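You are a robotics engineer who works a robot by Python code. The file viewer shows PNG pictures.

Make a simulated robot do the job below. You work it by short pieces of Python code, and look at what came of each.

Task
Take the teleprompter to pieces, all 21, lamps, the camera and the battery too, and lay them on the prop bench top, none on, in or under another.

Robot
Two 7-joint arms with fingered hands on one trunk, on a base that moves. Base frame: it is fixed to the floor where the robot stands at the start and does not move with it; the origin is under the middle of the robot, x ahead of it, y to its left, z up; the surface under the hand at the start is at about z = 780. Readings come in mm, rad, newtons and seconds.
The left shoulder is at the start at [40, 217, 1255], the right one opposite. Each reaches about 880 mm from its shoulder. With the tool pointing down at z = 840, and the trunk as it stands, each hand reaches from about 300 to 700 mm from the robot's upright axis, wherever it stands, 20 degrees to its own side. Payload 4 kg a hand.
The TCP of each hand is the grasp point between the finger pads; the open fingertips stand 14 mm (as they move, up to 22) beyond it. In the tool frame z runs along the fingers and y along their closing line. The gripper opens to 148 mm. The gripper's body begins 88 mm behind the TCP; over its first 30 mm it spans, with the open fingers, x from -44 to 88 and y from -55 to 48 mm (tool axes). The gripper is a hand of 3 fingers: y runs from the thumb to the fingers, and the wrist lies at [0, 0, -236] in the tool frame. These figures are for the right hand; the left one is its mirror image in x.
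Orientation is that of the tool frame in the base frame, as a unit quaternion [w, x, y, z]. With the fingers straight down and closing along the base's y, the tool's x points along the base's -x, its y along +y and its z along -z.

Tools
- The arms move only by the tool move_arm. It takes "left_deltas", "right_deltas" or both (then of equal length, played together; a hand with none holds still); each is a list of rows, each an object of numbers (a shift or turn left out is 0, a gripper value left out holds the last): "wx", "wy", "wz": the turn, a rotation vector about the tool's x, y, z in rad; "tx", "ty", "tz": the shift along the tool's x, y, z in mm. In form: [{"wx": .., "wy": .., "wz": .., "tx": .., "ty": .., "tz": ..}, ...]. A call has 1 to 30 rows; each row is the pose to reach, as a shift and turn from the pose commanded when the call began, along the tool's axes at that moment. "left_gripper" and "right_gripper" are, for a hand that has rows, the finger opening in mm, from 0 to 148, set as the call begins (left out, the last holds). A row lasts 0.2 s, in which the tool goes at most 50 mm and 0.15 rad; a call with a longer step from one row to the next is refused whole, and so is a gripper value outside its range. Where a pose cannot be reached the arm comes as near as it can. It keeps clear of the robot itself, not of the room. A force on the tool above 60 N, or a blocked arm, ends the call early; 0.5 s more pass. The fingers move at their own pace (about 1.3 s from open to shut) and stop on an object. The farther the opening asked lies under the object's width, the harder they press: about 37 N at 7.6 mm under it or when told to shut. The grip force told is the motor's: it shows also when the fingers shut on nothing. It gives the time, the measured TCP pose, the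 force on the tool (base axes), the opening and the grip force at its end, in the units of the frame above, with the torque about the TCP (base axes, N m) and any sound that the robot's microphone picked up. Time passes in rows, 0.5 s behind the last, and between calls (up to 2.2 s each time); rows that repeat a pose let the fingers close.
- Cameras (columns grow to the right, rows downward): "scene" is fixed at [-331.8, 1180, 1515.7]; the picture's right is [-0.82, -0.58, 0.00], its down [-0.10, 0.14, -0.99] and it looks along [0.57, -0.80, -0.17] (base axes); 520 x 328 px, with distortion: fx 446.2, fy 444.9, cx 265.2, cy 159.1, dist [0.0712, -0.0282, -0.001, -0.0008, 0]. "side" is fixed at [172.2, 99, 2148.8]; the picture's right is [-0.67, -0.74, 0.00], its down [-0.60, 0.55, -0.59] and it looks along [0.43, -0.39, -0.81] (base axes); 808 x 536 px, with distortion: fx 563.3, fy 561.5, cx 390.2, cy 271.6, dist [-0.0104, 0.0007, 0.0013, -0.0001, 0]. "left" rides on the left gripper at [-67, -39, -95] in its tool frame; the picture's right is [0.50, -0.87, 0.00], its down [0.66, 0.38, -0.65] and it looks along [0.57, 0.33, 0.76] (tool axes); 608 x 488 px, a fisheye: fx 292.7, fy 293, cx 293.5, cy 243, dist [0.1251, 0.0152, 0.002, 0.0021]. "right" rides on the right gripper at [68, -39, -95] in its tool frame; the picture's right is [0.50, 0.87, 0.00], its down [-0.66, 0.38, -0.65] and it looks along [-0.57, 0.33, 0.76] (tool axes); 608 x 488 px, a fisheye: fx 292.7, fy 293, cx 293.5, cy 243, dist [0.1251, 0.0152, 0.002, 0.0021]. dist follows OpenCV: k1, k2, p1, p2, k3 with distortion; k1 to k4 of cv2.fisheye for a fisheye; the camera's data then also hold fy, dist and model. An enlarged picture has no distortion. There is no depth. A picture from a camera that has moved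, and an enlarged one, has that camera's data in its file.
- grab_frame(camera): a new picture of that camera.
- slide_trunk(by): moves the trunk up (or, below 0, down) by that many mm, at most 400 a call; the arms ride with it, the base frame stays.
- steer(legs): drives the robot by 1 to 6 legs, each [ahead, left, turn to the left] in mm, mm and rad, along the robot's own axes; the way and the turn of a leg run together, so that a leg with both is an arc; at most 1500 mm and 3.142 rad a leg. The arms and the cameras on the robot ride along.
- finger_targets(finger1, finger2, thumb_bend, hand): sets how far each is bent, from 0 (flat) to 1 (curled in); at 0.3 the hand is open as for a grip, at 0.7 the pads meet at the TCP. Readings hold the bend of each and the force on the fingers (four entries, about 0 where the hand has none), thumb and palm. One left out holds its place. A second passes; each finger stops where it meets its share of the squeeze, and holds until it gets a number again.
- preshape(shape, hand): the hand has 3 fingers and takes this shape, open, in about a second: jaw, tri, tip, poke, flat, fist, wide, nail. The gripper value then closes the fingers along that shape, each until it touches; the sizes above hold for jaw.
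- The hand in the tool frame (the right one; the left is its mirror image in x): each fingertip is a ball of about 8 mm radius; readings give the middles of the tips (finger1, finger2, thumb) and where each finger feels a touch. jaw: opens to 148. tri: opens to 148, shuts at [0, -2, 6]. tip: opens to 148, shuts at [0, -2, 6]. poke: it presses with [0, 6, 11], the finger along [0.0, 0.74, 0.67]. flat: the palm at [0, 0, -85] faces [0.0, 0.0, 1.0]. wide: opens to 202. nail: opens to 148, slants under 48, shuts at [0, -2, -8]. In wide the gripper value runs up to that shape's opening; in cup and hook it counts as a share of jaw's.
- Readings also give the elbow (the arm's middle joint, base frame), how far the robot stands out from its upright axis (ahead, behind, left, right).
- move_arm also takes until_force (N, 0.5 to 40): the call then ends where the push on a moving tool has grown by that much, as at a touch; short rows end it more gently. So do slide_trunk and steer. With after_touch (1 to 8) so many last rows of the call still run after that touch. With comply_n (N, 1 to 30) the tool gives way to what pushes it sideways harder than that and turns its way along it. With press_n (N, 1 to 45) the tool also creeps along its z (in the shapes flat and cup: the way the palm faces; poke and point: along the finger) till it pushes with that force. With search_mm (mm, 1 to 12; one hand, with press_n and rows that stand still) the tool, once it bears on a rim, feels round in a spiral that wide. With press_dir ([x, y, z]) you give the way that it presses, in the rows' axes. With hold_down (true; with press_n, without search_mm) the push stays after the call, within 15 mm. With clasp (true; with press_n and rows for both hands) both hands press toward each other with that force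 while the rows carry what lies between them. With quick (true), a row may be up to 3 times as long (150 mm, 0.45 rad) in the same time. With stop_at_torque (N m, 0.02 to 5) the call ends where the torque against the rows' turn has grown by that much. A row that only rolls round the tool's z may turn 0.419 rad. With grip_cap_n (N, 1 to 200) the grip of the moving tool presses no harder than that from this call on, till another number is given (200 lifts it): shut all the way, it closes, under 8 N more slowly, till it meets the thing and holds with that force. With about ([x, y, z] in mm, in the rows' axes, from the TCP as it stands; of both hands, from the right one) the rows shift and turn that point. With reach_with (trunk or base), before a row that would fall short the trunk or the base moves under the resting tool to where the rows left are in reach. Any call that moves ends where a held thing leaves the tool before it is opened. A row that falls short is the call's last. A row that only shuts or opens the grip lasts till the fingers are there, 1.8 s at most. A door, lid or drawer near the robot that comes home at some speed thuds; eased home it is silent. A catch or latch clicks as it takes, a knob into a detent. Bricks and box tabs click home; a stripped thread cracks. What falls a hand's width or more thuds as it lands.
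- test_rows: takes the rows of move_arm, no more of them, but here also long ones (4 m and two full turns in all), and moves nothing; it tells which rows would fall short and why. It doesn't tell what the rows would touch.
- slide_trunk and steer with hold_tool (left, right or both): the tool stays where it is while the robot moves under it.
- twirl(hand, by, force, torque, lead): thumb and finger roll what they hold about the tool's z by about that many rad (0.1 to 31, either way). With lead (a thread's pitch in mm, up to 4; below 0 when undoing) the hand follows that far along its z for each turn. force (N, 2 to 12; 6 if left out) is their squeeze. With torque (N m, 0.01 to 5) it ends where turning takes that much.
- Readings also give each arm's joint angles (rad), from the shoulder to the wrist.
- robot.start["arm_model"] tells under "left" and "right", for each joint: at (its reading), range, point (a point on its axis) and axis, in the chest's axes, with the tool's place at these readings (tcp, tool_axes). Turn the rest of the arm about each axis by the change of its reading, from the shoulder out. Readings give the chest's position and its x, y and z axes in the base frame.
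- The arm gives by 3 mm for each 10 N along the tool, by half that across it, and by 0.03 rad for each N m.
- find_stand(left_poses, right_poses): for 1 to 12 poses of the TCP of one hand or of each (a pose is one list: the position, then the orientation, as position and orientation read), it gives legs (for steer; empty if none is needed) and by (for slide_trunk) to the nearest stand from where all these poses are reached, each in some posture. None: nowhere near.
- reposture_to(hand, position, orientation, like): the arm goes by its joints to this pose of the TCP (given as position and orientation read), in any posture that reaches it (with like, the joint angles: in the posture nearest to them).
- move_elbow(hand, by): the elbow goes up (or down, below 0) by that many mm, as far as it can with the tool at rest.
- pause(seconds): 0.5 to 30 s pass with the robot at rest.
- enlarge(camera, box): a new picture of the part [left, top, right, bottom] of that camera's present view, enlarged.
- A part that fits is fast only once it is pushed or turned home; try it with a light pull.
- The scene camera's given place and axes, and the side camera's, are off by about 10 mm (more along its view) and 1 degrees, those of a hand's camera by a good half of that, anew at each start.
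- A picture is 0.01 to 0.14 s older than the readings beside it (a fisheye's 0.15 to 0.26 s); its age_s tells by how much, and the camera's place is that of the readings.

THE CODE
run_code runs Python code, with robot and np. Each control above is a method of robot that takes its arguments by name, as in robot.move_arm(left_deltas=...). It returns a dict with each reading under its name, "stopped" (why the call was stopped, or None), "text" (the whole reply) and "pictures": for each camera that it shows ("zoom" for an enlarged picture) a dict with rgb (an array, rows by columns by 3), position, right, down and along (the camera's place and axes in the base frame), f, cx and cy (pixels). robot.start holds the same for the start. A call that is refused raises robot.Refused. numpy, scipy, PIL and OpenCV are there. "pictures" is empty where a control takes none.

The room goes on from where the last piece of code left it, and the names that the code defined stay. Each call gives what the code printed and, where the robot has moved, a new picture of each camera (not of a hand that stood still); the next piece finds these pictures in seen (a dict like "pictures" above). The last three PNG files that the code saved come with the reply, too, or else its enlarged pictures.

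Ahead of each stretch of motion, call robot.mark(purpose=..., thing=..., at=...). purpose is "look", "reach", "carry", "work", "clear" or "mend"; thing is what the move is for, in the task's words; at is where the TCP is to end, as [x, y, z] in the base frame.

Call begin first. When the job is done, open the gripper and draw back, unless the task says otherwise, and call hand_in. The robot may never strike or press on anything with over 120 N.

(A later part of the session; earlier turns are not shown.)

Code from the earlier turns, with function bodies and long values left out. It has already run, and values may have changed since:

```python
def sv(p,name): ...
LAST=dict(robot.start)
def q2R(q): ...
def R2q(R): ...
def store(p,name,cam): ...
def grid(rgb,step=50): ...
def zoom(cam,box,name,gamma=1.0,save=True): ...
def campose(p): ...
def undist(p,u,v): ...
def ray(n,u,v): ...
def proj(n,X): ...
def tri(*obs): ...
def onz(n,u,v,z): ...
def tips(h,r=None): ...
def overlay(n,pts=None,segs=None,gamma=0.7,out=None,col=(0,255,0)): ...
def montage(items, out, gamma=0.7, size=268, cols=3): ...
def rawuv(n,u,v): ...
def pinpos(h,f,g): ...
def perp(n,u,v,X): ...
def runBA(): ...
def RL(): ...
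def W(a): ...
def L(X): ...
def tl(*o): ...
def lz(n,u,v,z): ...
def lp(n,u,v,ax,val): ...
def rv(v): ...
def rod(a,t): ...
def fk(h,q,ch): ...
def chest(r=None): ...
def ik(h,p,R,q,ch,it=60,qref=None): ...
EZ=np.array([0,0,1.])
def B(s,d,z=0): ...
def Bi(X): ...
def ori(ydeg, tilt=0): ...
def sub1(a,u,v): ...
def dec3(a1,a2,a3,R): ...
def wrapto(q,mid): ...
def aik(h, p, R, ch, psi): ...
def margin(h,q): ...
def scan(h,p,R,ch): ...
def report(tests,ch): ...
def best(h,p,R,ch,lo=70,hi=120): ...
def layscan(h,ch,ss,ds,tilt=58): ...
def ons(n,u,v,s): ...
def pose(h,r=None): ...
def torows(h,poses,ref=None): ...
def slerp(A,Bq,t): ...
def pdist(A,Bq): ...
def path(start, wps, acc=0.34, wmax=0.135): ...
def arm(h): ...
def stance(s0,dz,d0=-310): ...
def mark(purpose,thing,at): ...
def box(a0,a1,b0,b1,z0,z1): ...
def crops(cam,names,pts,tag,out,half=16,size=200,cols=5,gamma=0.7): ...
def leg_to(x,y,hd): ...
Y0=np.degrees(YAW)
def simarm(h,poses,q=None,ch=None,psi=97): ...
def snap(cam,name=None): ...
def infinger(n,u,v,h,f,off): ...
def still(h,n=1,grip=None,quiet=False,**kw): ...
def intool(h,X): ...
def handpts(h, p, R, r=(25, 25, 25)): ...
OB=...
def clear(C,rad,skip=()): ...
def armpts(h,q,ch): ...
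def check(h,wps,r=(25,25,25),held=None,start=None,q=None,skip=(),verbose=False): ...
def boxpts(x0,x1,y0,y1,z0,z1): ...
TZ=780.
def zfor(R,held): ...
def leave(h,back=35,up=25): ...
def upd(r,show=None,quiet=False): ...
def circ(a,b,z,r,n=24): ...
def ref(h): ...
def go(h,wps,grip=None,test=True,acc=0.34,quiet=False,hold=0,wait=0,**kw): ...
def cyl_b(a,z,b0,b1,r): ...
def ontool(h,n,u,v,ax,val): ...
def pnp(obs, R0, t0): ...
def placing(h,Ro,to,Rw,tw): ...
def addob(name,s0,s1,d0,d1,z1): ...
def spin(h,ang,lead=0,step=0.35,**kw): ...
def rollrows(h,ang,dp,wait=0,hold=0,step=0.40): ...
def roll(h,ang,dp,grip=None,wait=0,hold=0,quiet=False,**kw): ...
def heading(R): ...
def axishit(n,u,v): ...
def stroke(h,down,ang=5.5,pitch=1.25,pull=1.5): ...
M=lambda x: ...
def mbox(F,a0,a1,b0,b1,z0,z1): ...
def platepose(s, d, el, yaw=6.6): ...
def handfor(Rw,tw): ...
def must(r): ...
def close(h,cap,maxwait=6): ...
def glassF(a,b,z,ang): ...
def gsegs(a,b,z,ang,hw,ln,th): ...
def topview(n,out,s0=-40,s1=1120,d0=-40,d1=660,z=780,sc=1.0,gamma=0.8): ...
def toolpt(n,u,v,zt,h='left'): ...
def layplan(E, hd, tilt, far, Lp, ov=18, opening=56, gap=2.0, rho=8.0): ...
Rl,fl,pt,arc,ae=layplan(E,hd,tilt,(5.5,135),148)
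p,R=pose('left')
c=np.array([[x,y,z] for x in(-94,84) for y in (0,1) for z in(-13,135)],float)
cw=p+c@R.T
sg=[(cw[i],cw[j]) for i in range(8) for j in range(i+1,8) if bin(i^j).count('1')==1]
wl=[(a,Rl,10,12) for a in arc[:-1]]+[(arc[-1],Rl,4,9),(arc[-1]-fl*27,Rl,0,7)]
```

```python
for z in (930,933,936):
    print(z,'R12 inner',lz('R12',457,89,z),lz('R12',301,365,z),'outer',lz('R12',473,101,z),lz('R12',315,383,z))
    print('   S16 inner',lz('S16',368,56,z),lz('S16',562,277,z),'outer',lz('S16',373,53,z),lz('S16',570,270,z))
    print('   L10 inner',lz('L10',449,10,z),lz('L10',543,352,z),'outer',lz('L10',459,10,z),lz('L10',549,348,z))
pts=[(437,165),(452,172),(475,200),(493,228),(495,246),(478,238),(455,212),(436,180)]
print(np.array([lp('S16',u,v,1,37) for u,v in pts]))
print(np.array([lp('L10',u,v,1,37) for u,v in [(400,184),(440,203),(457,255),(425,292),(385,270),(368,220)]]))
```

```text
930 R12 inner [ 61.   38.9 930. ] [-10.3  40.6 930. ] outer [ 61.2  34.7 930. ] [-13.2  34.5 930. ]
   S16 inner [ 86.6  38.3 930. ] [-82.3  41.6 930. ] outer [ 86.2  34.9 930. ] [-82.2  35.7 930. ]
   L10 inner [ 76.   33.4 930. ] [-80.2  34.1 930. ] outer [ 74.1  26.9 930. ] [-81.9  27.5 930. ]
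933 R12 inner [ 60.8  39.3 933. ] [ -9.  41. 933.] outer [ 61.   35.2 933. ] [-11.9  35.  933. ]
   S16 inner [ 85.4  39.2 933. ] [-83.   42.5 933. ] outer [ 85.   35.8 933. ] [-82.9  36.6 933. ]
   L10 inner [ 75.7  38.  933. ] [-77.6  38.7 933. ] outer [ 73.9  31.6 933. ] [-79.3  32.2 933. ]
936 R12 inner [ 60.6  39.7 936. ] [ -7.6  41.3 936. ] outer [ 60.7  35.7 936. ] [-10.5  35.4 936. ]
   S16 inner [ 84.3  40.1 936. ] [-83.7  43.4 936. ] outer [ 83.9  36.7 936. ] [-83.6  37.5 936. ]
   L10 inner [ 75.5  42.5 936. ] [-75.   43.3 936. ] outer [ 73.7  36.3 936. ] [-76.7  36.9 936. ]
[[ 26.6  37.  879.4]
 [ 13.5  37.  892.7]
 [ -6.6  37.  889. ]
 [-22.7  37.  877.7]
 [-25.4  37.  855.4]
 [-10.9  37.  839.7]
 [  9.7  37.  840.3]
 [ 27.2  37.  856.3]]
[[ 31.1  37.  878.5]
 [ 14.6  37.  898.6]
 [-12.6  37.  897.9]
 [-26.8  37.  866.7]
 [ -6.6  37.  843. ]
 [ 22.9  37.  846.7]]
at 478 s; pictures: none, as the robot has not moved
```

```python
Rbw=ori(270+Y0-0.6); pg=W([2,35.7,921.])
heldB=boxpts(-89,89,-5,0,-13,129)
Rl,fl,pt,arc,ae=layplan((560,550),0,40,(3,127),140)
up=pg+EZ*158
e,q=check('right',[(W([2,32,952]),Rbw,12),(pg,Rbw,0,16),(up,Rbw,0,25)],r=(29,29,29),skip=('hood',))
wps=[(up+EZ*4+B(60,40)-B(0,0),ori(250,8),40),(B(555,440,1000),ori(195,38),60),(pt+EZ*30,Rl,20),(pt,Rl,0,10)]
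e,q=check('right',wps,r=(8,8,8),held=heldB,start=e,q=q)
wl=[(a,Rl,10,12) for a in arc[:-1]]+[(arc[-1],Rl,4,9),(arc[-1]-fl*27,Rl,0,7)]
check('right',wl,r=(36,36,36),start=e,q=q)
mark('reach','back wall',pg)
must(go('right',[(W([2,32,952]),Rbw,12),(pg,Rbw,0,16)]))
must(close('right',22))
print(LAST['right_force'],LAST['right_torque'])
```

```text
11 rows; {}
 unreachable 0 min margin 0.39 min|q6| 1.91 max q2 0.07 max step 0.06 end [1.98, -0.02, -1.45, 1.2, -2.04, 2.28, -0.96]
17 rows; {'held-hood': (13, 5), 'held-table': (0, 16)}
 unreachable 0 min margin 0.4 min|q6| 1.07 max q2 0.52 max step 0.12 end [1.58, 0.44, -1.7, 1.05, -2.26, 1.07, 0.5]
12 rows; {'hand-roof': (14, 11), 'hand-table': (2, 8)}
 unreachable 0 min margin 0.31 min|q6| 1.04 max q2 0.59 max step 0.05 end [1.46, 0.59, -1.72, 1.41, -2.55, 1.1, 0.81]
t=479.8 right loc [  1.9  36.2 920.2] bench [276.5 167.6] F [-1.1, 0.5, -0.2] open 42.4 grip 0.0 ff [0.0, 0.0, 0.0] stop None
t=481.9 right loc [  0.9  35.  920.6] bench [277.6 166.5] F [-0.21, -0.11, 0.29] open 3.9 grip 22.0 ff [18.0, 18.8, 18.4] stop None
  extra {'right_touch': [[3.2, 2.3, 4.5], [-1.9, 2.0, 5.4], [0.2, -5.4, 5.2]]}
  tips [[5.3, 5.3, 5.2], [-4.5, 4.9, 5.1], [-0.5, -9.9, 6.3]]
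[-0.2, -0.8, -1.0] [-0.03, 0.01, 0.02]
at 482 s; pictures: scene, right, side
```

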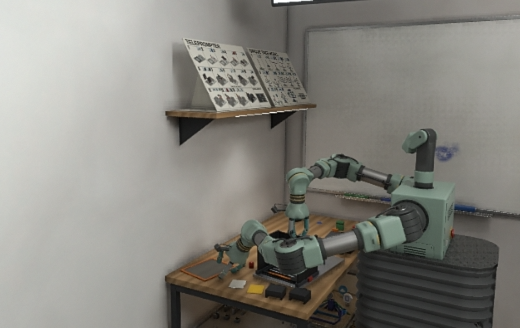

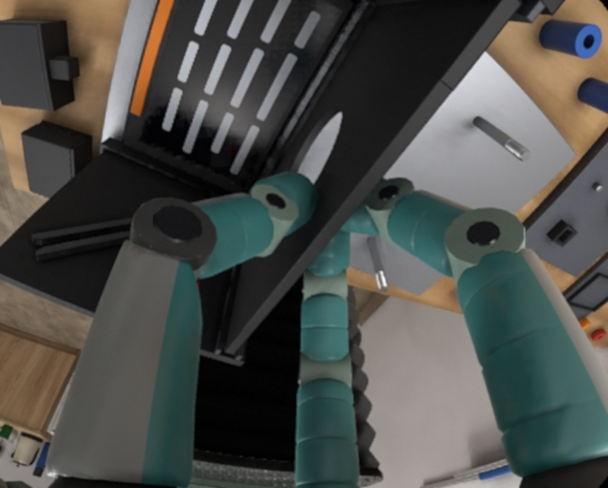

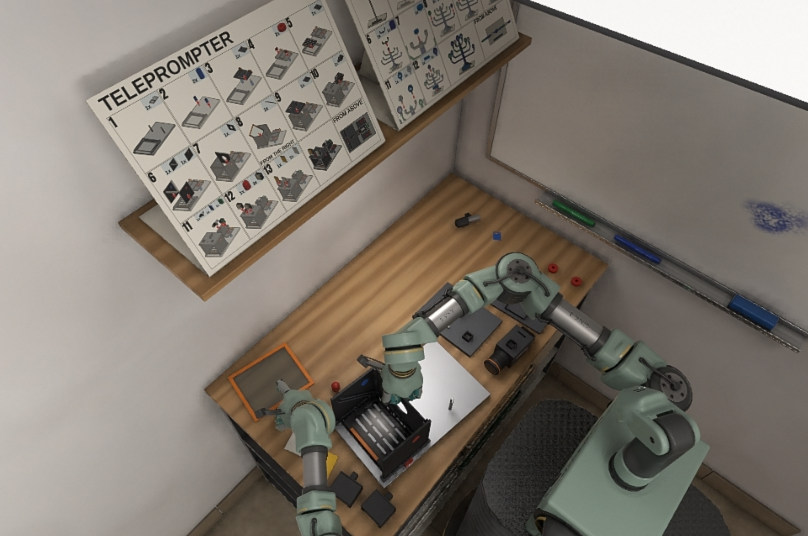

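```python
p0,R0=pose('right'); p0=p0+np.array([0.5,0.3,0])
up=p0+EZ*158
mark('work','back wall',up)
r=must(go('right',[(p0+EZ*20,Rbw,0,5)],until_force=14))
print(LAST['right_force'],LAST['right_torque'])
if np.linalg.norm(LAST['right_force'])<8:
    r=must(go('right',[(up,Rbw,0,22)],acc=0.2))
    print(LAST['right_force'],LAST['right_torque'],LAST['right_fingertips'])
    zoom('scene',[235,185,345,295],'C9',0.6)
```

```text
t=483.4 right loc [  0.9  35.7 940.4] bench [276.9 166.6] F [0.4, -0.6, -1.3] open 3.9 grip 22.2 ff [0.0, 21.7, 22.0] stop None
  extra {'right_touch': [None, [-1.8, 3.1, 4.9], [-0.5, -6.1, 5.2]]}
[0.4, -0.6, -1.3] [0.0, -0.03, 0.01]
t=485.5 right loc [   0.8   34.1 1079.3] bench [278.5 166.3] F [-0.6, -0.7, -1.4] open 4.0 grip 21.5 ff [0.1, 23.0, 23.0] stop None
  extra {'right_touch': [None, [-2.0, 1.7, 5.0], [-0.8, -5.9, 5.0]]}
[-0.6, -0.7, -1.4] [0.02, 0.02, 0.01] [[5.3, 5.3, 5.2], [-4.5, 4.9, 5.1], [0.4, -9.2, 5.3]]
at 486 s; pictures: scene, right, side, C9.png
```

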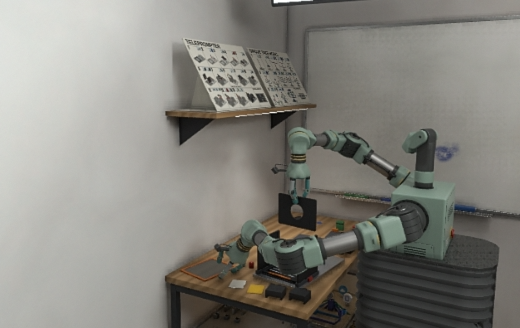

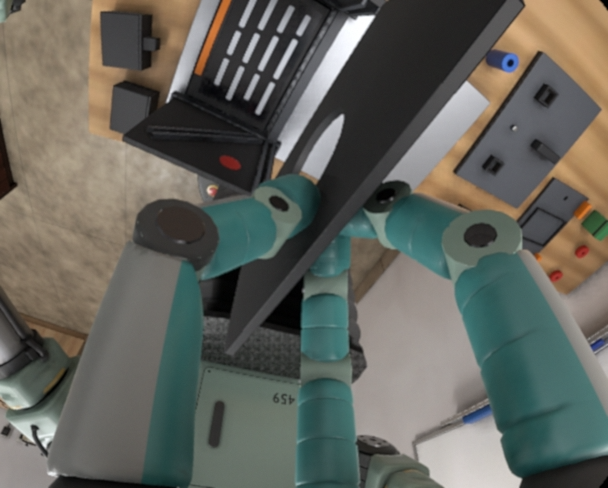

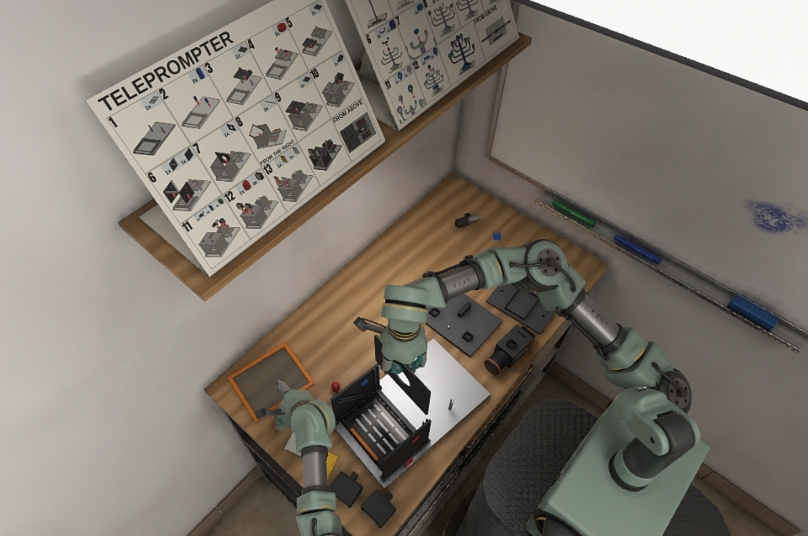

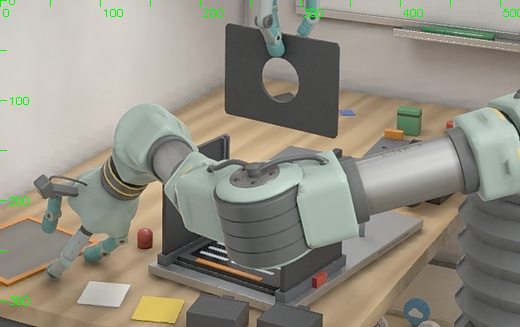

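```python
def toolplane(n,u,v,ax,val,h):
    p,R=pose(h); c,d=ray(n,u,v); c=(c-p)@R; d=d@R; return c+d*(val-c[ax])/d[ax]
cs=np.array([toolplane('C9',u,v,1,-4.5,'right') for u,v in[(224,25),(338,42),(226,120),(337,138)]]); print(cs)
Lw=cs[2:,2].mean()-cs[:2,2].mean(); print('height',Lw)
heldB=boxpts(-89,89,-5,0,-13,Lw-13)
Rl,fl,pt,arc,ae=layplan((560,552),0,40,(4.5,Lw-13),Lw)
wps=[(up+EZ*4+B(70,35)-B(0,0),ori(252,6),50),(B(555,440,1000),ori(195,38),60),(pt+EZ*30,Rl,20),(pt-EZ*1,Rl,0,10)]
e,q=check('right',wps,r=(8,8,8),held=heldB)
assert 130<Lw<146
mark('carry','back wall',pt)
must(go('right',wps,acc=0.25))
print(LAST['right_force'],LAST['right_torque'],LAST['right_joint angles'],Bi(pose('right')[0]),Bi(pt))
wl=[(a,Rl,10,12) for a in arc[:-1]]+[(arc[-1],Rl,4,9),(arc[-1]-fl*27,Rl,0,7)]
check('right',wl,r=(36,36,36))
zoom('scene',[215,185,315,275],'C10',0.6)
```

```text
[[ 90.8  -4.5  -9.1]
 [-86.3  -4.5 -15. ]
 [ 85.3  -4.5 122.7]
 [-88.8  -4.5 111.1]]
height 128.95925513795174
17 rows; {'held-table': (2, 16)}
 unreachable 0 min margin 0.42 min|q6| 1.03 max q2 0.52 max step 0.19 end [1.56, 0.41, -1.7, 0.96, -2.23, 1.03, 0.46]
Traceback (most recent call last):
  File "code133", line 10, in <module>
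    assert 130<Lw<146
           ^^^^^^^^^^
AssertionError
at 486 s; pictures: none, as the robot has not moved
```

```python
snap('right','R13'); zoom('right',[330,0,560,200],'R14',0.5); zoom('side',[350,320,450,430],'S17',0.5)
p,R=pose('right')
for o in [[('R13',522,5),('C9',225,25)],[('R13',228,353),('C9',338,42)]]:
    X,e=tri(*o); print((X-p)@R,e)
```

```text
[90.7 -0.  -8.1] [1.4 1.4]
[-84.6  -2.7 -13.5] [1.1 1.1]
at 486 s; pictures: R14.png, S17.png
```

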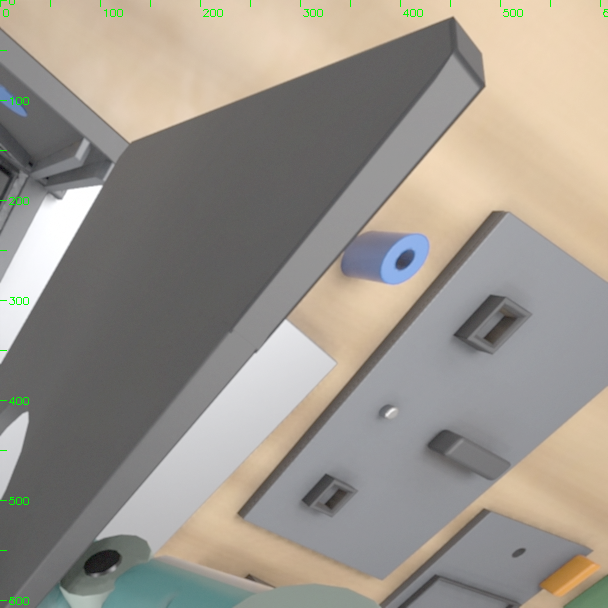

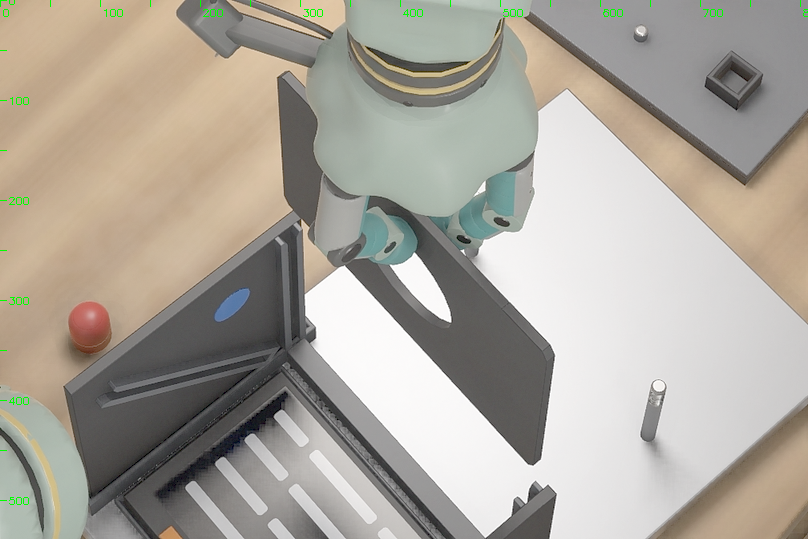

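```python
def tbox(h,x0,x1,y0,y1,z0,z1,Rx=np.eye(3)):
    p,R=pose(h); c=np.array([[x,y,z] for x in(x0,x1) for y in(y0,y1) for z in(z0,z1)],float); cw=p+(c@Rx.T)@R.T
    return [(cw[i],cw[j]) for i in range(8) for j in range(i+1,8) if bin(i^j).count('1')==1]
sg=tbox('right',-88,90,-4.5,0.5,-13,119)
zoom('scene',[265,185,335,245],'C11',0.6,save=False)
for n in ['C11','S17','R14']: overlay(n,segs=sg,gamma=0.5,out='o'+n)
```

```text
at 486 s; pictures: oC11.png, oS17.png, oR14.png
```

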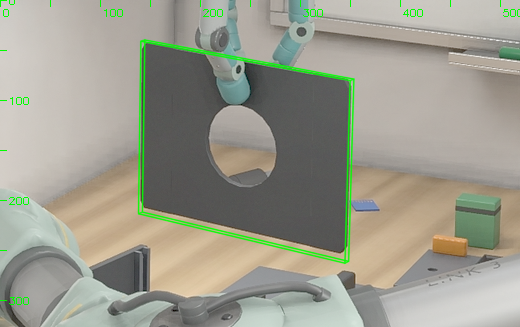

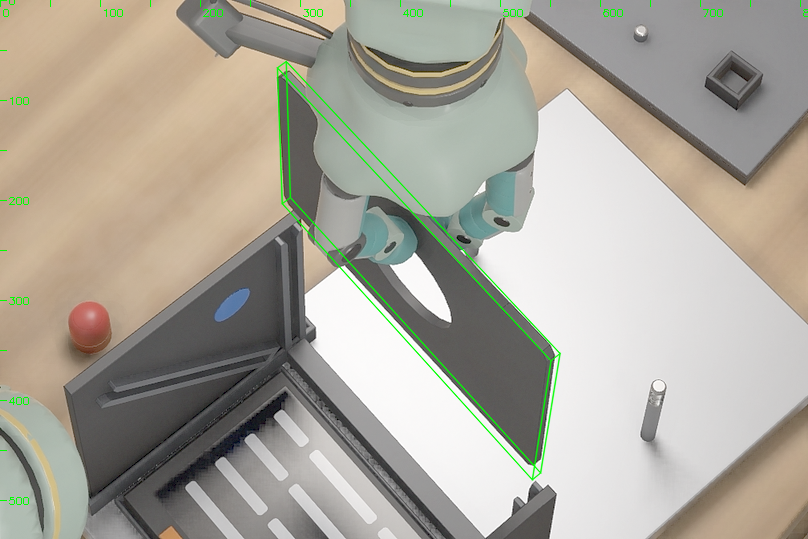

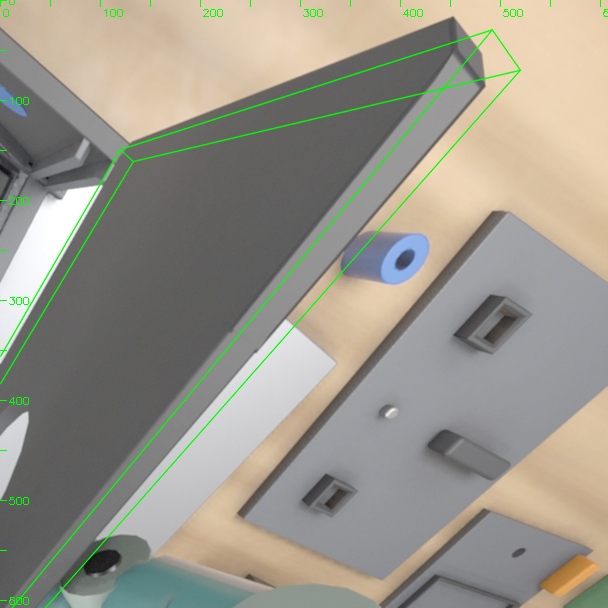

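```python
heldB=boxpts(-88,90,-5,1,-12,115)
Rl,fl,pt,arc,ae=layplan((560,545),0,40,(4.5,115),127,ov=17)
wps=[(up+EZ*2+B(70,35)-B(0,0),ori(252,6),50),(B(555,440,990),ori(195,38),60),(pt+EZ*30,Rl,20),(pt-EZ*1,Rl,0,10)]
e,q=check('right',wps,r=(8,8,8),held=heldB)
mark('carry','back wall',pt)
must(go('right',wps,acc=0.25))
print(LAST['right_force'],LAST['right_torque'],LAST['right_joint angles'],Bi(pose('right')[0]),Bi(pt))
wl=[(a,Rl,10,12) for a in arc[:-1]]+[(arc[-1],Rl,4,9),(arc[-1]-fl*27,Rl,0,7)]
check('right',wl,r=(36,36,36))
zoom('scene',[235,185,315,255],'C10',0.6,save=False)
overlay('C10',segs=tbox('right',-88,90,-4.5,0.5,-12,115,rv([-0.03,0,0])),gamma=0.6)
```

```text
17 rows; {'held-table': (1, 16)}
 unreachable 0 min margin 0.42 min|q6| 1.04 max q2 0.52 max step 0.19 end [1.56, 0.43, -1.7, 1.01, -2.25, 1.04, 0.49]
t=489.7 right loc [ 348.  -203.   871.2] bench [563.5 475.4] F [0.2, -0.7, -1.3] open 4.5 grip 22.1 ff [0.1, 0.1, 22.7] stop None
  extra {'right_touch': [None, None, [-0.4, -5.4, 5.3]]}
[0.2, -0.7, -1.3] [0.01, 0.08, 0.01] [1.511, 0.449, -1.562, 1.056, -2.389, 1.143, 0.456] [563.5 475.4 871.2] [560.  474.5 871. ]
11 rows; {'hand-roof': (19, 10), 'hand-table': (2, 7)}
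 unreachable 0 min margin 0.33 min|q6| 1.03 max q2 0.57 max step 0.05 end [1.46, 0.57, -1.71, 1.37, -2.53, 1.09, 0.79]
at 490 s; pictures: scene, right, side, C10.png
```

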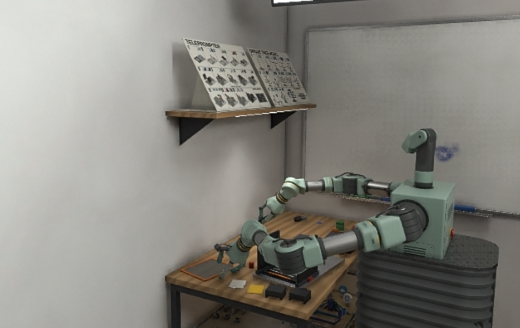

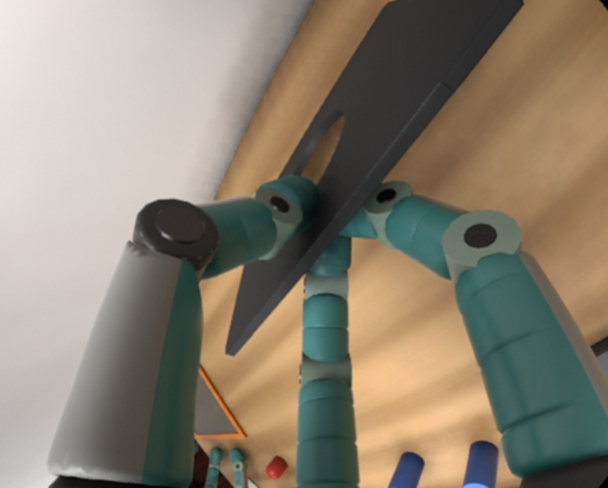

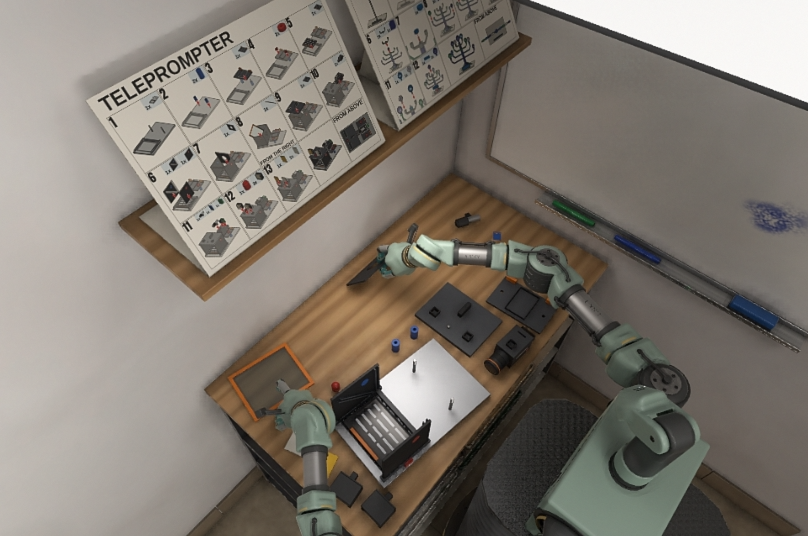

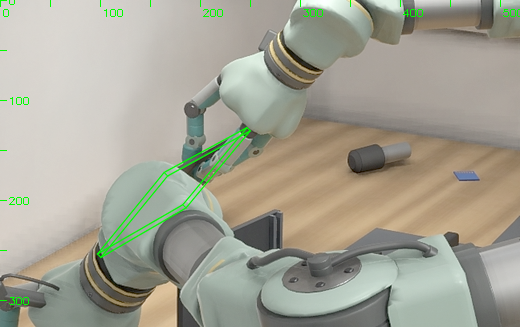

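```python
wl=[(a,Rl,10,12) for a in arc[:-1]]+[(arc[-1],Rl,4,9),(arc[-1]-fl*27,Rl,0,7)]
mark('carry','back wall',arc[-1])
must(go('right',wl,grip=56,wait=1,acc=0.2))
print(LAST['right_force'],Bi(pose('right')[0]))
zoom('side',[320,355,450,485],'S18',0.5)
zoom('side',[325,360,400,435],'S19',0.5)
```

```text
t=494.6 right loc [ 285.2 -209.6  808.5] bench [560.9 412.3] F [0.6, -0.3, 0.0] open 56.5 grip 0.0 ff [0.0, 0.0, 0.0] stop None
[0.6, -0.3, 0.0] [560.9 412.3 808.5]
at 495 s; pictures: scene, right, side, S18.png, S19.png
```

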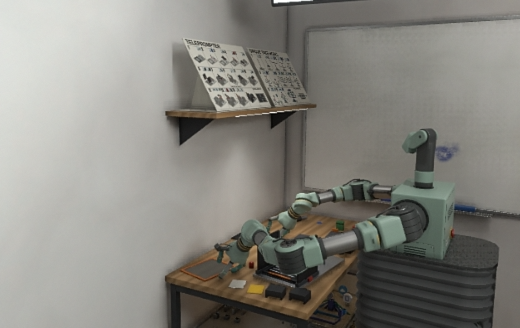

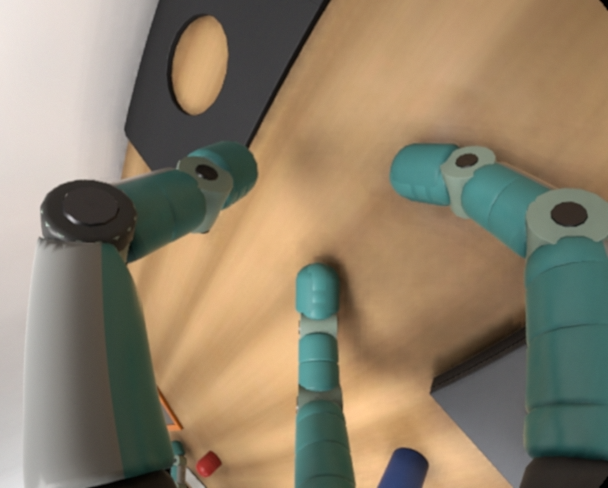

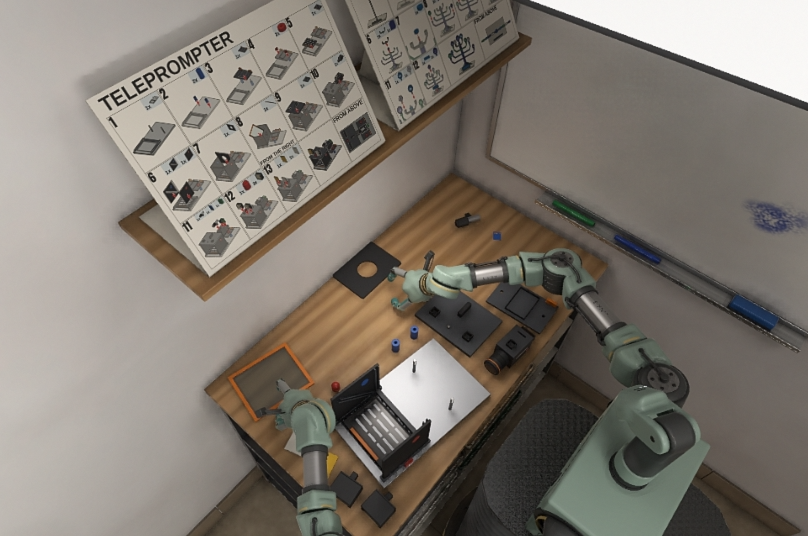

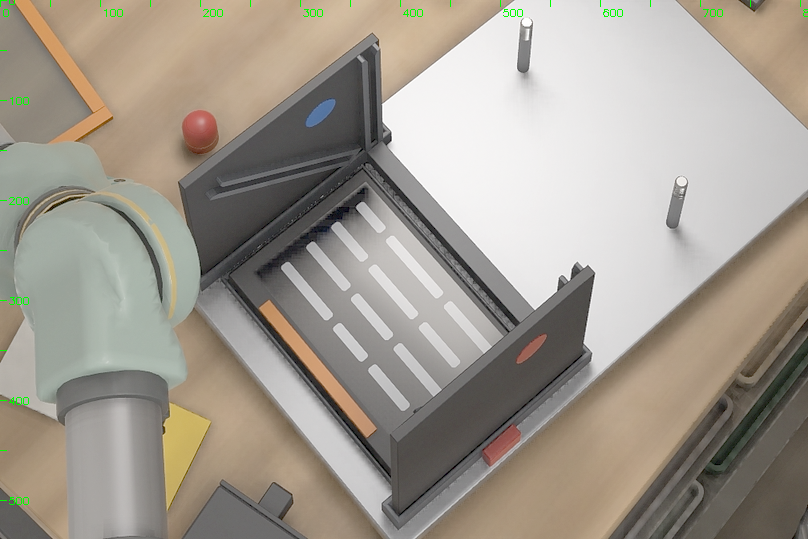

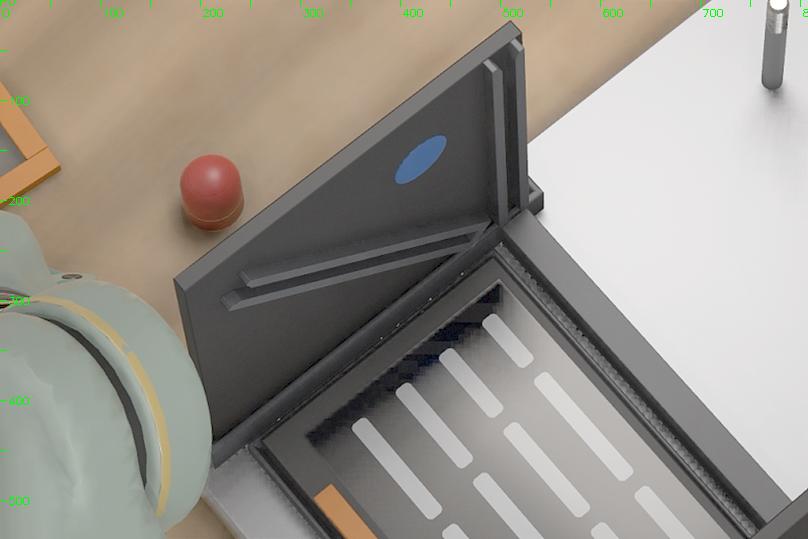

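```python
for z in (934,):
    print('far',[lz('S19',u,v,z) for u,v in[(174,281),(514,20),(183,291),(523,31)]])
    print('far L10',[lz('L10',u,v,z) for u,v in[(191,80),(201,97),(283,0),(333,0)]])
    print('near',[lz('S18',u,v,z) for u,v in[(391,434),(397,441),(587,266),(594,272)]])
print(tl(('S19',174,281),('L10',191,80),('C7',413,104)) if False else '')
print('ribs',lp('S19',243,277,0,83),lp('S19',222,300,0,83),lp('S19',483,222,0,83),lp('S19',486,64,0,83))
zoom('scene',[245,215,335,295],'C12',0.5)
```

```text
far [array([ 93.8, 168.4, 934. ]), array([ 94.2,  27.3, 934. ]), array([ 89.3, 168.2, 934. ]), array([ 89.2,  27.6, 934. ])]
far L10 [array([ 96.4, 166.6, 934. ]), array([ 92.2, 166.3, 934. ]), array([101.4, 120.3, 934. ]), array([ 95.5,  99.2, 934. ])]
near [array([-87.9, 167.1, 934. ]), array([-92.7, 167. , 934. ]), array([-87.4,  28.3, 934. ]), array([-92.4,  27.7, 934. ])]

ribs [ 83.  149.5 927.8] [ 83.  158.4 922.9] [ 83.   52.5 826.6] [ 83.   48.2 946.7]
at 495 s; pictures: C12.png
```

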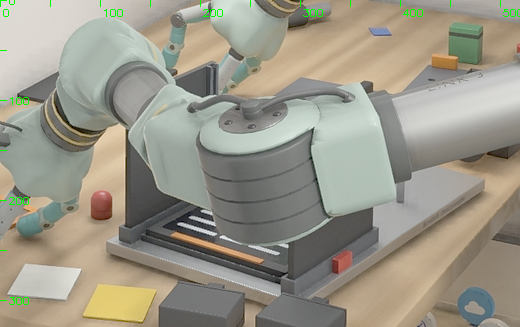

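```python
zoom('side',[290,10,345,65],'sh5',0.9)
zoom('side',[125,105,185,165],'sh1b',0.9)
zoom('scene',[252,255,312,293],'C13',0.5)
```

```text
at 495 s; pictures: sh5.png, sh1b.png, C13.png
```

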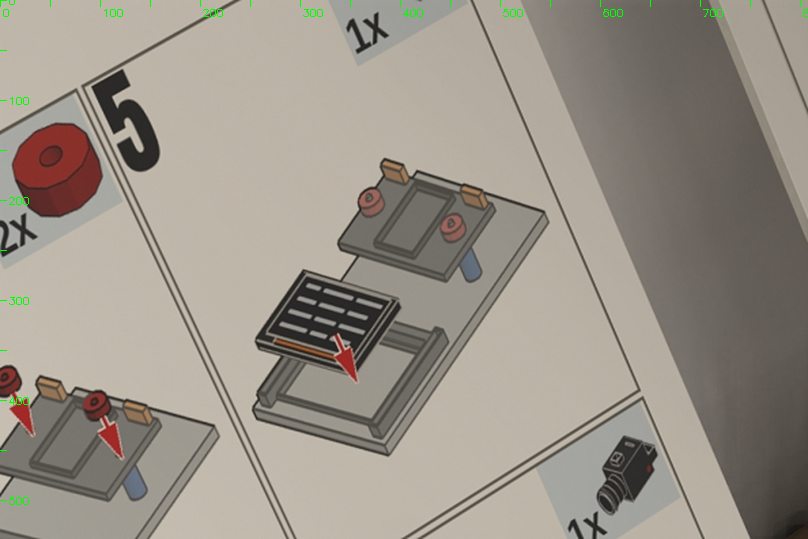

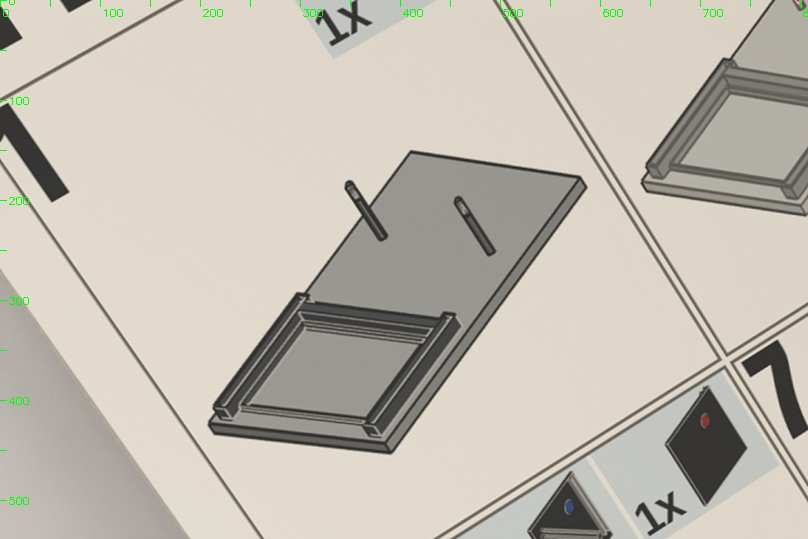

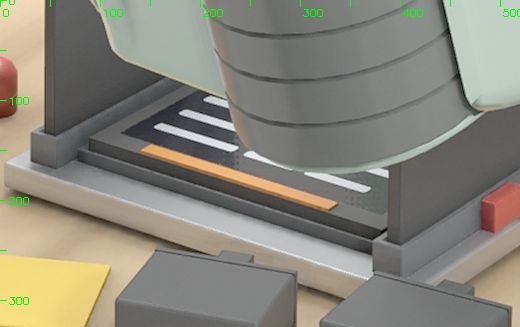

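```python
OB.pop('hood',None)
OB['farwall']=(84,95,27,169,792,935); OB['nearwall']=(-93,-82,27,168,792,935); OB['frame']=(-100,102,22,174,792,808)
addob('backwall',470,652,415,548,786)
Rm=ori(180+Y0); pg=W([89.8,95,921.])
w0=[(B(118,392,900),ori(176,32),50,35),(pg+EZ*70+B(-8,10)-B(0,0),ori(179,3),35),(pg+EZ*30,Rm,10,25),(pg,Rm,0,14)]
e,q=check('left',w0[:3],r=(30,30,30))
heldW=boxpts(-73,69,-5,6,-13,129)
for hd,E in[(-10,(358,540)),(-15,(362,535)),(-20,(372,532))]:
    Rl,fl,pt,arc,ae=layplan(E,hd,40,(4.5,128),141,ov=17)
    Ew=B(*E,TZ); print(hd,'corners',[Bi(Ew+Rl[:,0]*x-fl*l)[:2].round().tolist() for x in(-73,69) for l in(0,141)])
    wps=[(pg+EZ*55,Rm,25,30),(B(300,400,975),ori(186.6+hd+4,28),60),(pt+EZ*30,Rl,20),(pt-EZ*1,Rl,0,10)]
    e2,q2=check('left',wps,r=(8,8,8),held=heldW,start=(pg+EZ*22,Rm),q=q,skip=('farwall',))
    wl=[(a,Rl,10,12) for a in arc[:-1]]+[(arc[-1],Rl,4,9),(arc[-1]-fl*27,Rl,0,7)]
    check('left',wl,r=(36,36,36),start=e2,q=q2,skip=('farwall',))
```

```text
10 rows; {'hand-farwall': (5, 9), 'hand-table': (14, 0)}
 unreachable 0 min margin 0.43 min|q6| 1.02 max q2 0.68 max step 0.23 end [1.81, 0.37, -1.66, 1.3, -2.01, 1.98, 0.13]
-10 corners [[286.0, 553.0], [262.0, 414.0], [426.0, 528.0], [401.0, 389.0]]
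11 rows; {'held-frame': (14, 0), 'held-table': (0, 10)}
 unreachable 0 min margin 0.45 min|q6| 1.09 max q2 0.37 max step 0.16 end [1.57, 0.05, -1.7, 0.85, -2.26, 1.09, 0.51]
12 rows; {'hand-tally': (28, 11), 'hand-sp1': (29, 11), 'hand-table': (2, 8)}
 unreachable 0 min margin 0.29 min|q6| 1.09 max q2 0.21 max step 0.06 end [1.48, 0.21, -1.75, 1.28, -2.57, 1.16, 0.86]
-15 corners [[291.0, 554.0], [255.0, 418.0], [429.0, 517.0], [392.0, 381.0]]
11 rows; {'held-frame': (14, 0), 'held-table': (0, 10)}
 unreachable 0 min margin 0.49 min|q6| 1.05 max q2 0.37 max step 0.17 end [1.58, 0.09, -1.7, 0.9, -2.2, 1.05, 0.43]
12 rows; {'hand-tally': (18, 11), 'hand-table': (2, 8)}
 unreachable 0 min margin 0.34 min|q6| 1.03 max q2 0.26 max step 0.06 end [1.48, 0.26, -1.75, 1.32, -2.52, 1.09, 0.78]
-20 corners [[303.0, 557.0], [255.0, 424.0], [437.0, 508.0], [389.0, 376.0]]
11 rows; {'held-frame': (14, 0), 'held-backwall': (25, 10), 'held-table': (0, 10)}
 unreachable 0 min margin 0.51 min|q6| 1.0 max q2 0.37 max step 0.18 end [1.58, 0.11, -1.7, 0.89, -2.12, 1.0, 0.32]
12 rows; {'hand-tally': (17, 11), 'hand-table': (2, 8)}
 unreachable 0 min margin 0.42 min|q6| 0.96 max q2 0.29 max step 0.06 end [1.48, 0.29, -1.74, 1.32, -2.45, 1.01, 0.68]
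at 495 s; pictures: none, as the robot has not moved
```

```python
mark('reach','side wall (blue)',pg)
must(go('left',w0,grip=44))
must(close('left',22))
print(LAST['left_force'],LAST['left_torque'])
```

```text
t=498.2 left loc [ 88.3  94.3 920.9] bench [231.6 261.6] F [0.8, -0.2, -0.5] open 43.3 grip 0.1 ff [0.1, 0.1, 0.0] stop None
t=501.1 left loc [ 89.5  94.1 921.2] bench [231.9 262.8] F [-0.28, 0.84, -0.19] open 7.1 grip 21.7 ff [18.1, 14.4, 23.1] stop None
  extra {'left_touch': [[-3.0, 3.2, 4.2], [5.9, 3.0, 2.7], [-0.6, -5.0, 4.5]]}
  tips [[-4.7, 5.9, 4.7], [7.7, 6.2, 3.0], [-0.7, -9.2, 5.3]]
[-0.9, 2.2, -4.0] [0.03, -0.03, 0.01]
at 501 s; pictures: scene, left, side
```

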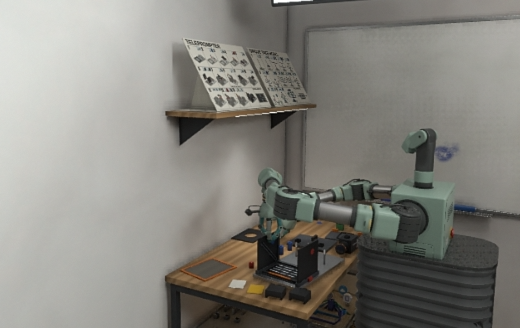

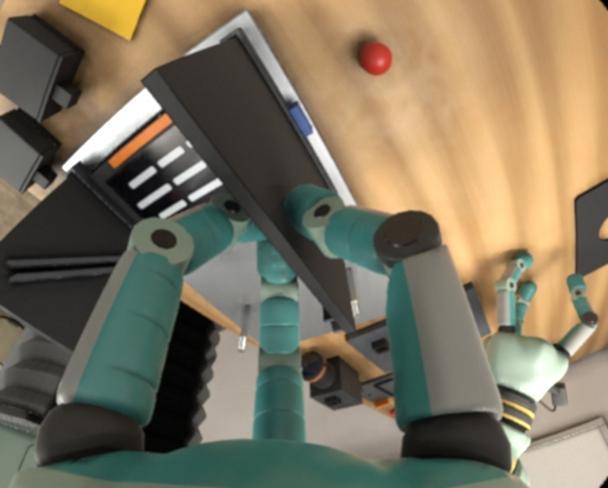

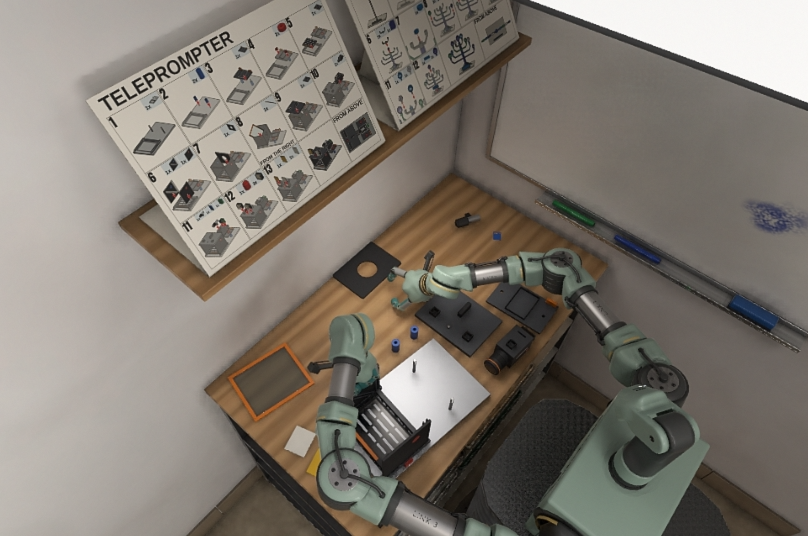

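```python
snap('left','L14')
p0,R0=pose('left')
mark('work','side wall (blue)',p0+EZ*30)
r=must(go('left',[(p0+EZ*8,Rm,0,3)],until_force=10,hold=1))
print(LAST['left_force'],LAST['left_torque'],LAST['left_fingertips'])
zoom('scene',[245,225,335,295],'C14',0.5)
```

```text
t=503.4 left loc [ 89.6  95.2 928.5] bench [230.9 263. ] F [0.2, 1.3, -0.5] open 6.6 grip 22.2 ff [19.3, 14.8, 27.0] stop None
  extra {'left_touch': [[-2.4, 2.2, 5.5], [5.6, 2.2, 3.7], [-0.4, -4.7, 5.9]], 'heard': 'pop'}
[0.2, 1.3, -0.5] [0.0, -0.01, -0.02] [[-4.7, 5.9, 4.7], [7.5, 6.5, 3.6], [0.0, -10.2, 6.2]]
at 503 s; pictures: scene, left, side, C14.png
```

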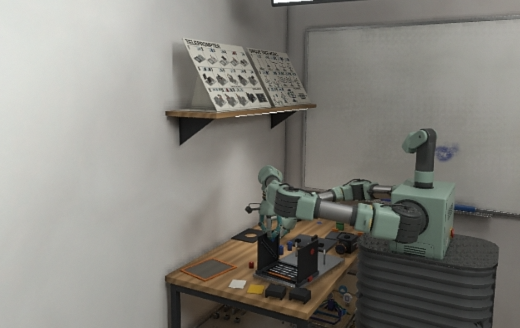

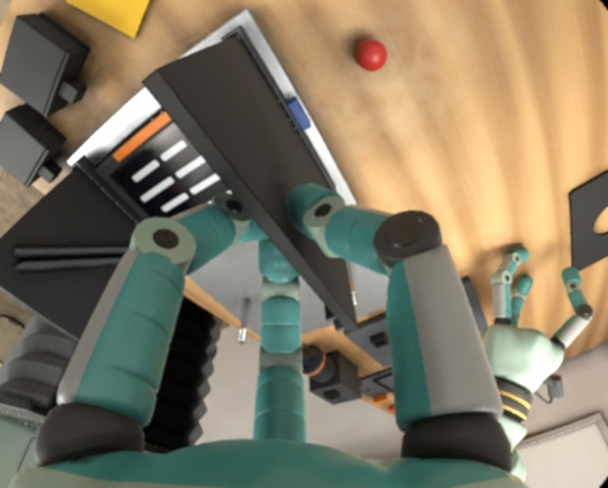

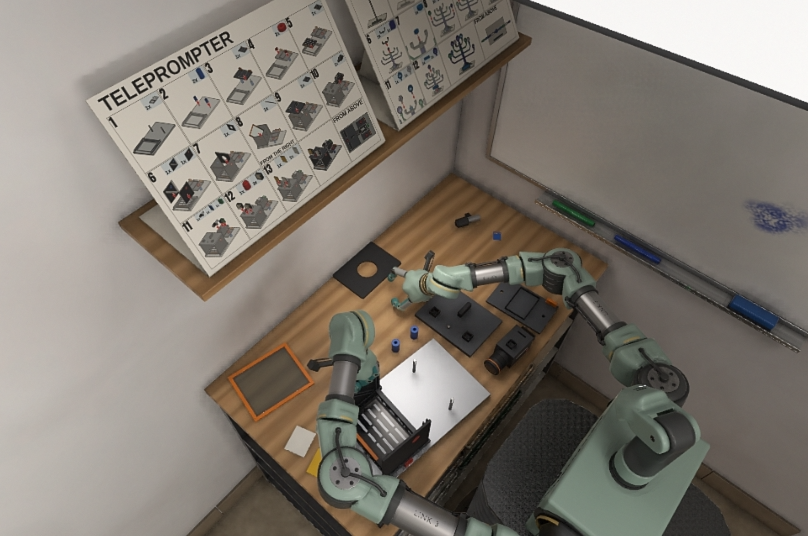

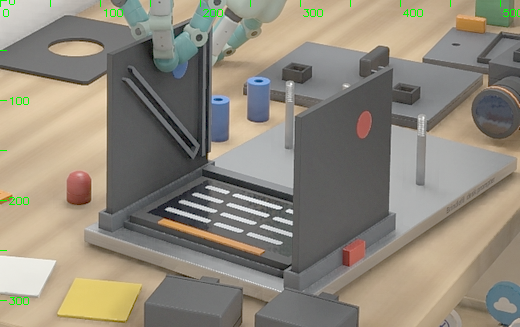

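```python
p0,R0=pose('left'); OB.pop('farwall')
hd,E=-10,(358,540)
Rl,fl,pt,arc,ae=layplan(E,hd,40,(4.5,128),141,ov=17)
wps=[(p0+EZ*55,Rm,28,18),(B(300,400,975),ori(186.6+hd+4,28),60),(pt+EZ*30,Rl,20),(pt-EZ*1,Rl,0,10)]
check('left',wps,r=(8,8,8),held=heldW,skip=('frame','base'))
mark('carry','side wall (blue)',pt)
must(go('left',wps,acc=0.25))
print(LAST['left_force'],LAST['left_torque'],LAST['left_joint angles'],Bi(pose('left')[0]),Bi(pt))
wl=[(a,Rl,10,12) for a in arc[:-1]]+[(arc[-1],Rl,4,9),(arc[-1]-fl*27,Rl,0,7)]
check('left',wl,r=(36,36,36))
zoom('scene',[205,200,285,270],'C15',0.6,save=False)
overlay('C15',segs=tbox('left',-73,69,-4.5,0.5,-13,128,rv([-0.03,0,0])),gamma=0.6)
zoom('side',[340,380,440,480],'S20',0.5)
```

```text
12 rows; {'held-table': (0, 11)}
 unreachable 0 min margin 0.45 min|q6| 1.09 max q2 0.37 max step 0.16 end [1.57, 0.05, -1.7, 0.85, -2.26, 1.09, 0.51]
t=507.1 left loc [305.5  11.5 882.4] bench [345.1 464.4] F [0.3, -0.5, -0.5] open 6.8 grip 22.5 ff [21.3, 15.5, 29.2] stop None
  extra {'left_touch': [[-4.1, 0.8, 6.3], [6.4, 0.9, 6.6], [0.6, -5.5, 4.6]]}
[0.3, -0.5, -0.5] [-0.04, 0.04, 0.0] [1.485, 0.068, -1.452, 0.89, -2.513, 1.241, 0.41] [345.1 464.4 882.4] [344.3 462.4 880.9]
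13 rows; {'hand-tally': (28, 12), 'hand-sp1': (29, 12), 'hand-table': (2, 9)}
 unreachable 0 min margin 0.29 min|q6| 1.09 max q2 0.22 max step 0.17 end [1.48, 0.22, -1.75, 1.29, -2.58, 1.16, 0.86]
at 507 s; pictures: scene, left, side, C15.png, S20.png
```

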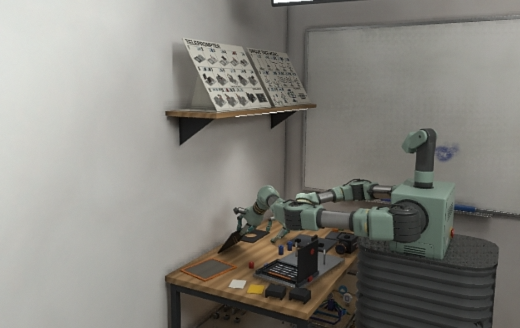

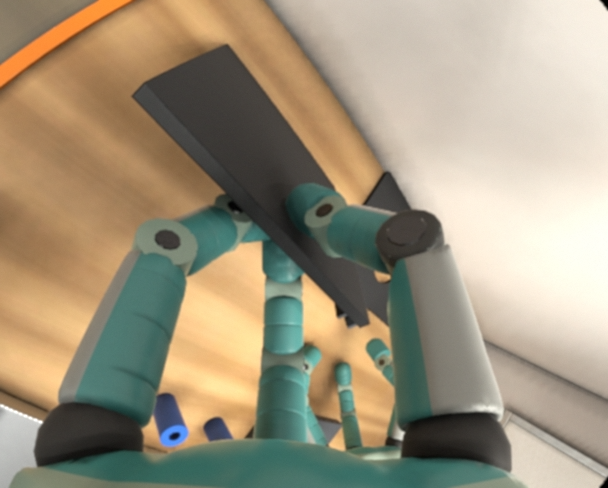

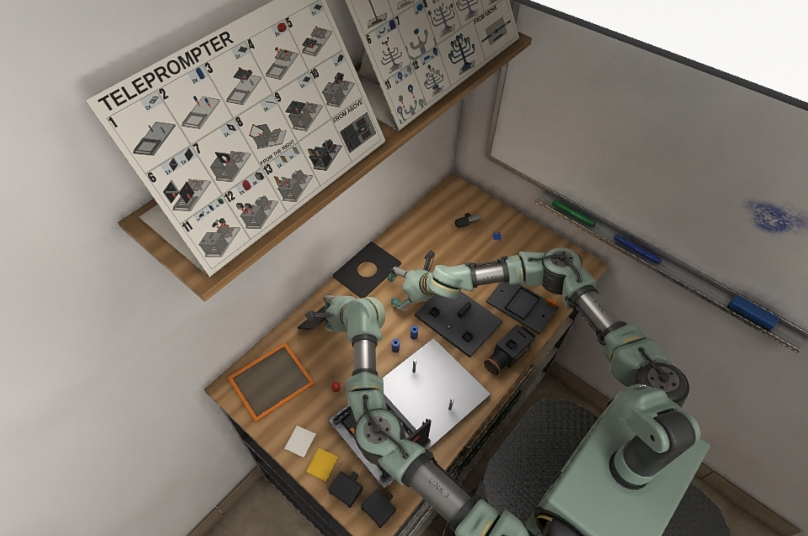

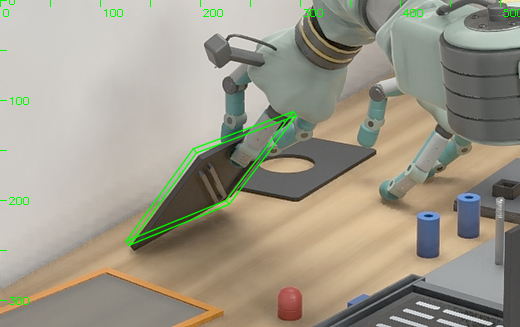

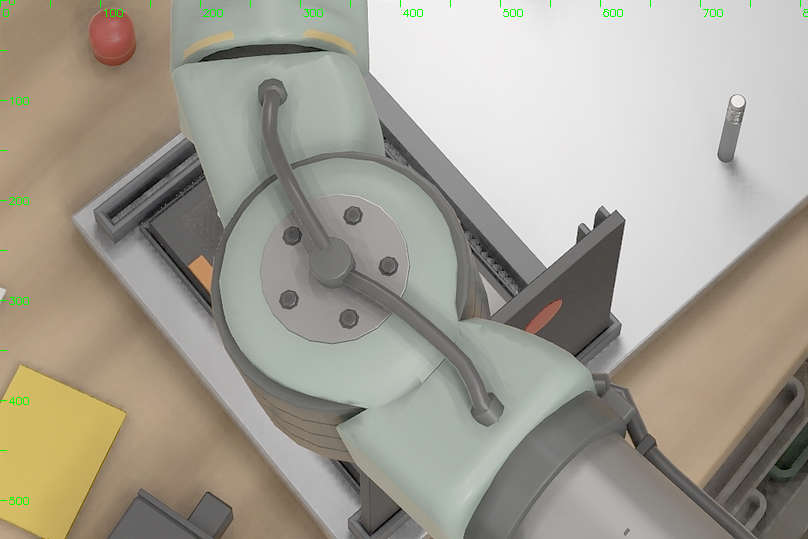

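```python
print(Bi(LAST['left_elbow']))
mark('carry','side wall (blue)',arc[-1])
must(go('left',wl,grip=56,wait=1,acc=0.2))
print(LAST['left_force'],Bi(pose('left')[0]))
zoom('scene',[205,215,285,285],'C16',0.6)
```

```text
[ 135.3   97.2 1064. ]
t=512.1 left loc [237.7  14.8 808.8] bench [331.9 397.9] F [-0.1, 0.5, 0.4] open 55.8 grip 0.0 ff [0.1, 0.1, 0.0] stop None
[-0.1, 0.5, 0.4] [331.9 397.9 808.8]
at 512 s; pictures: scene, left, side, C16.png
```

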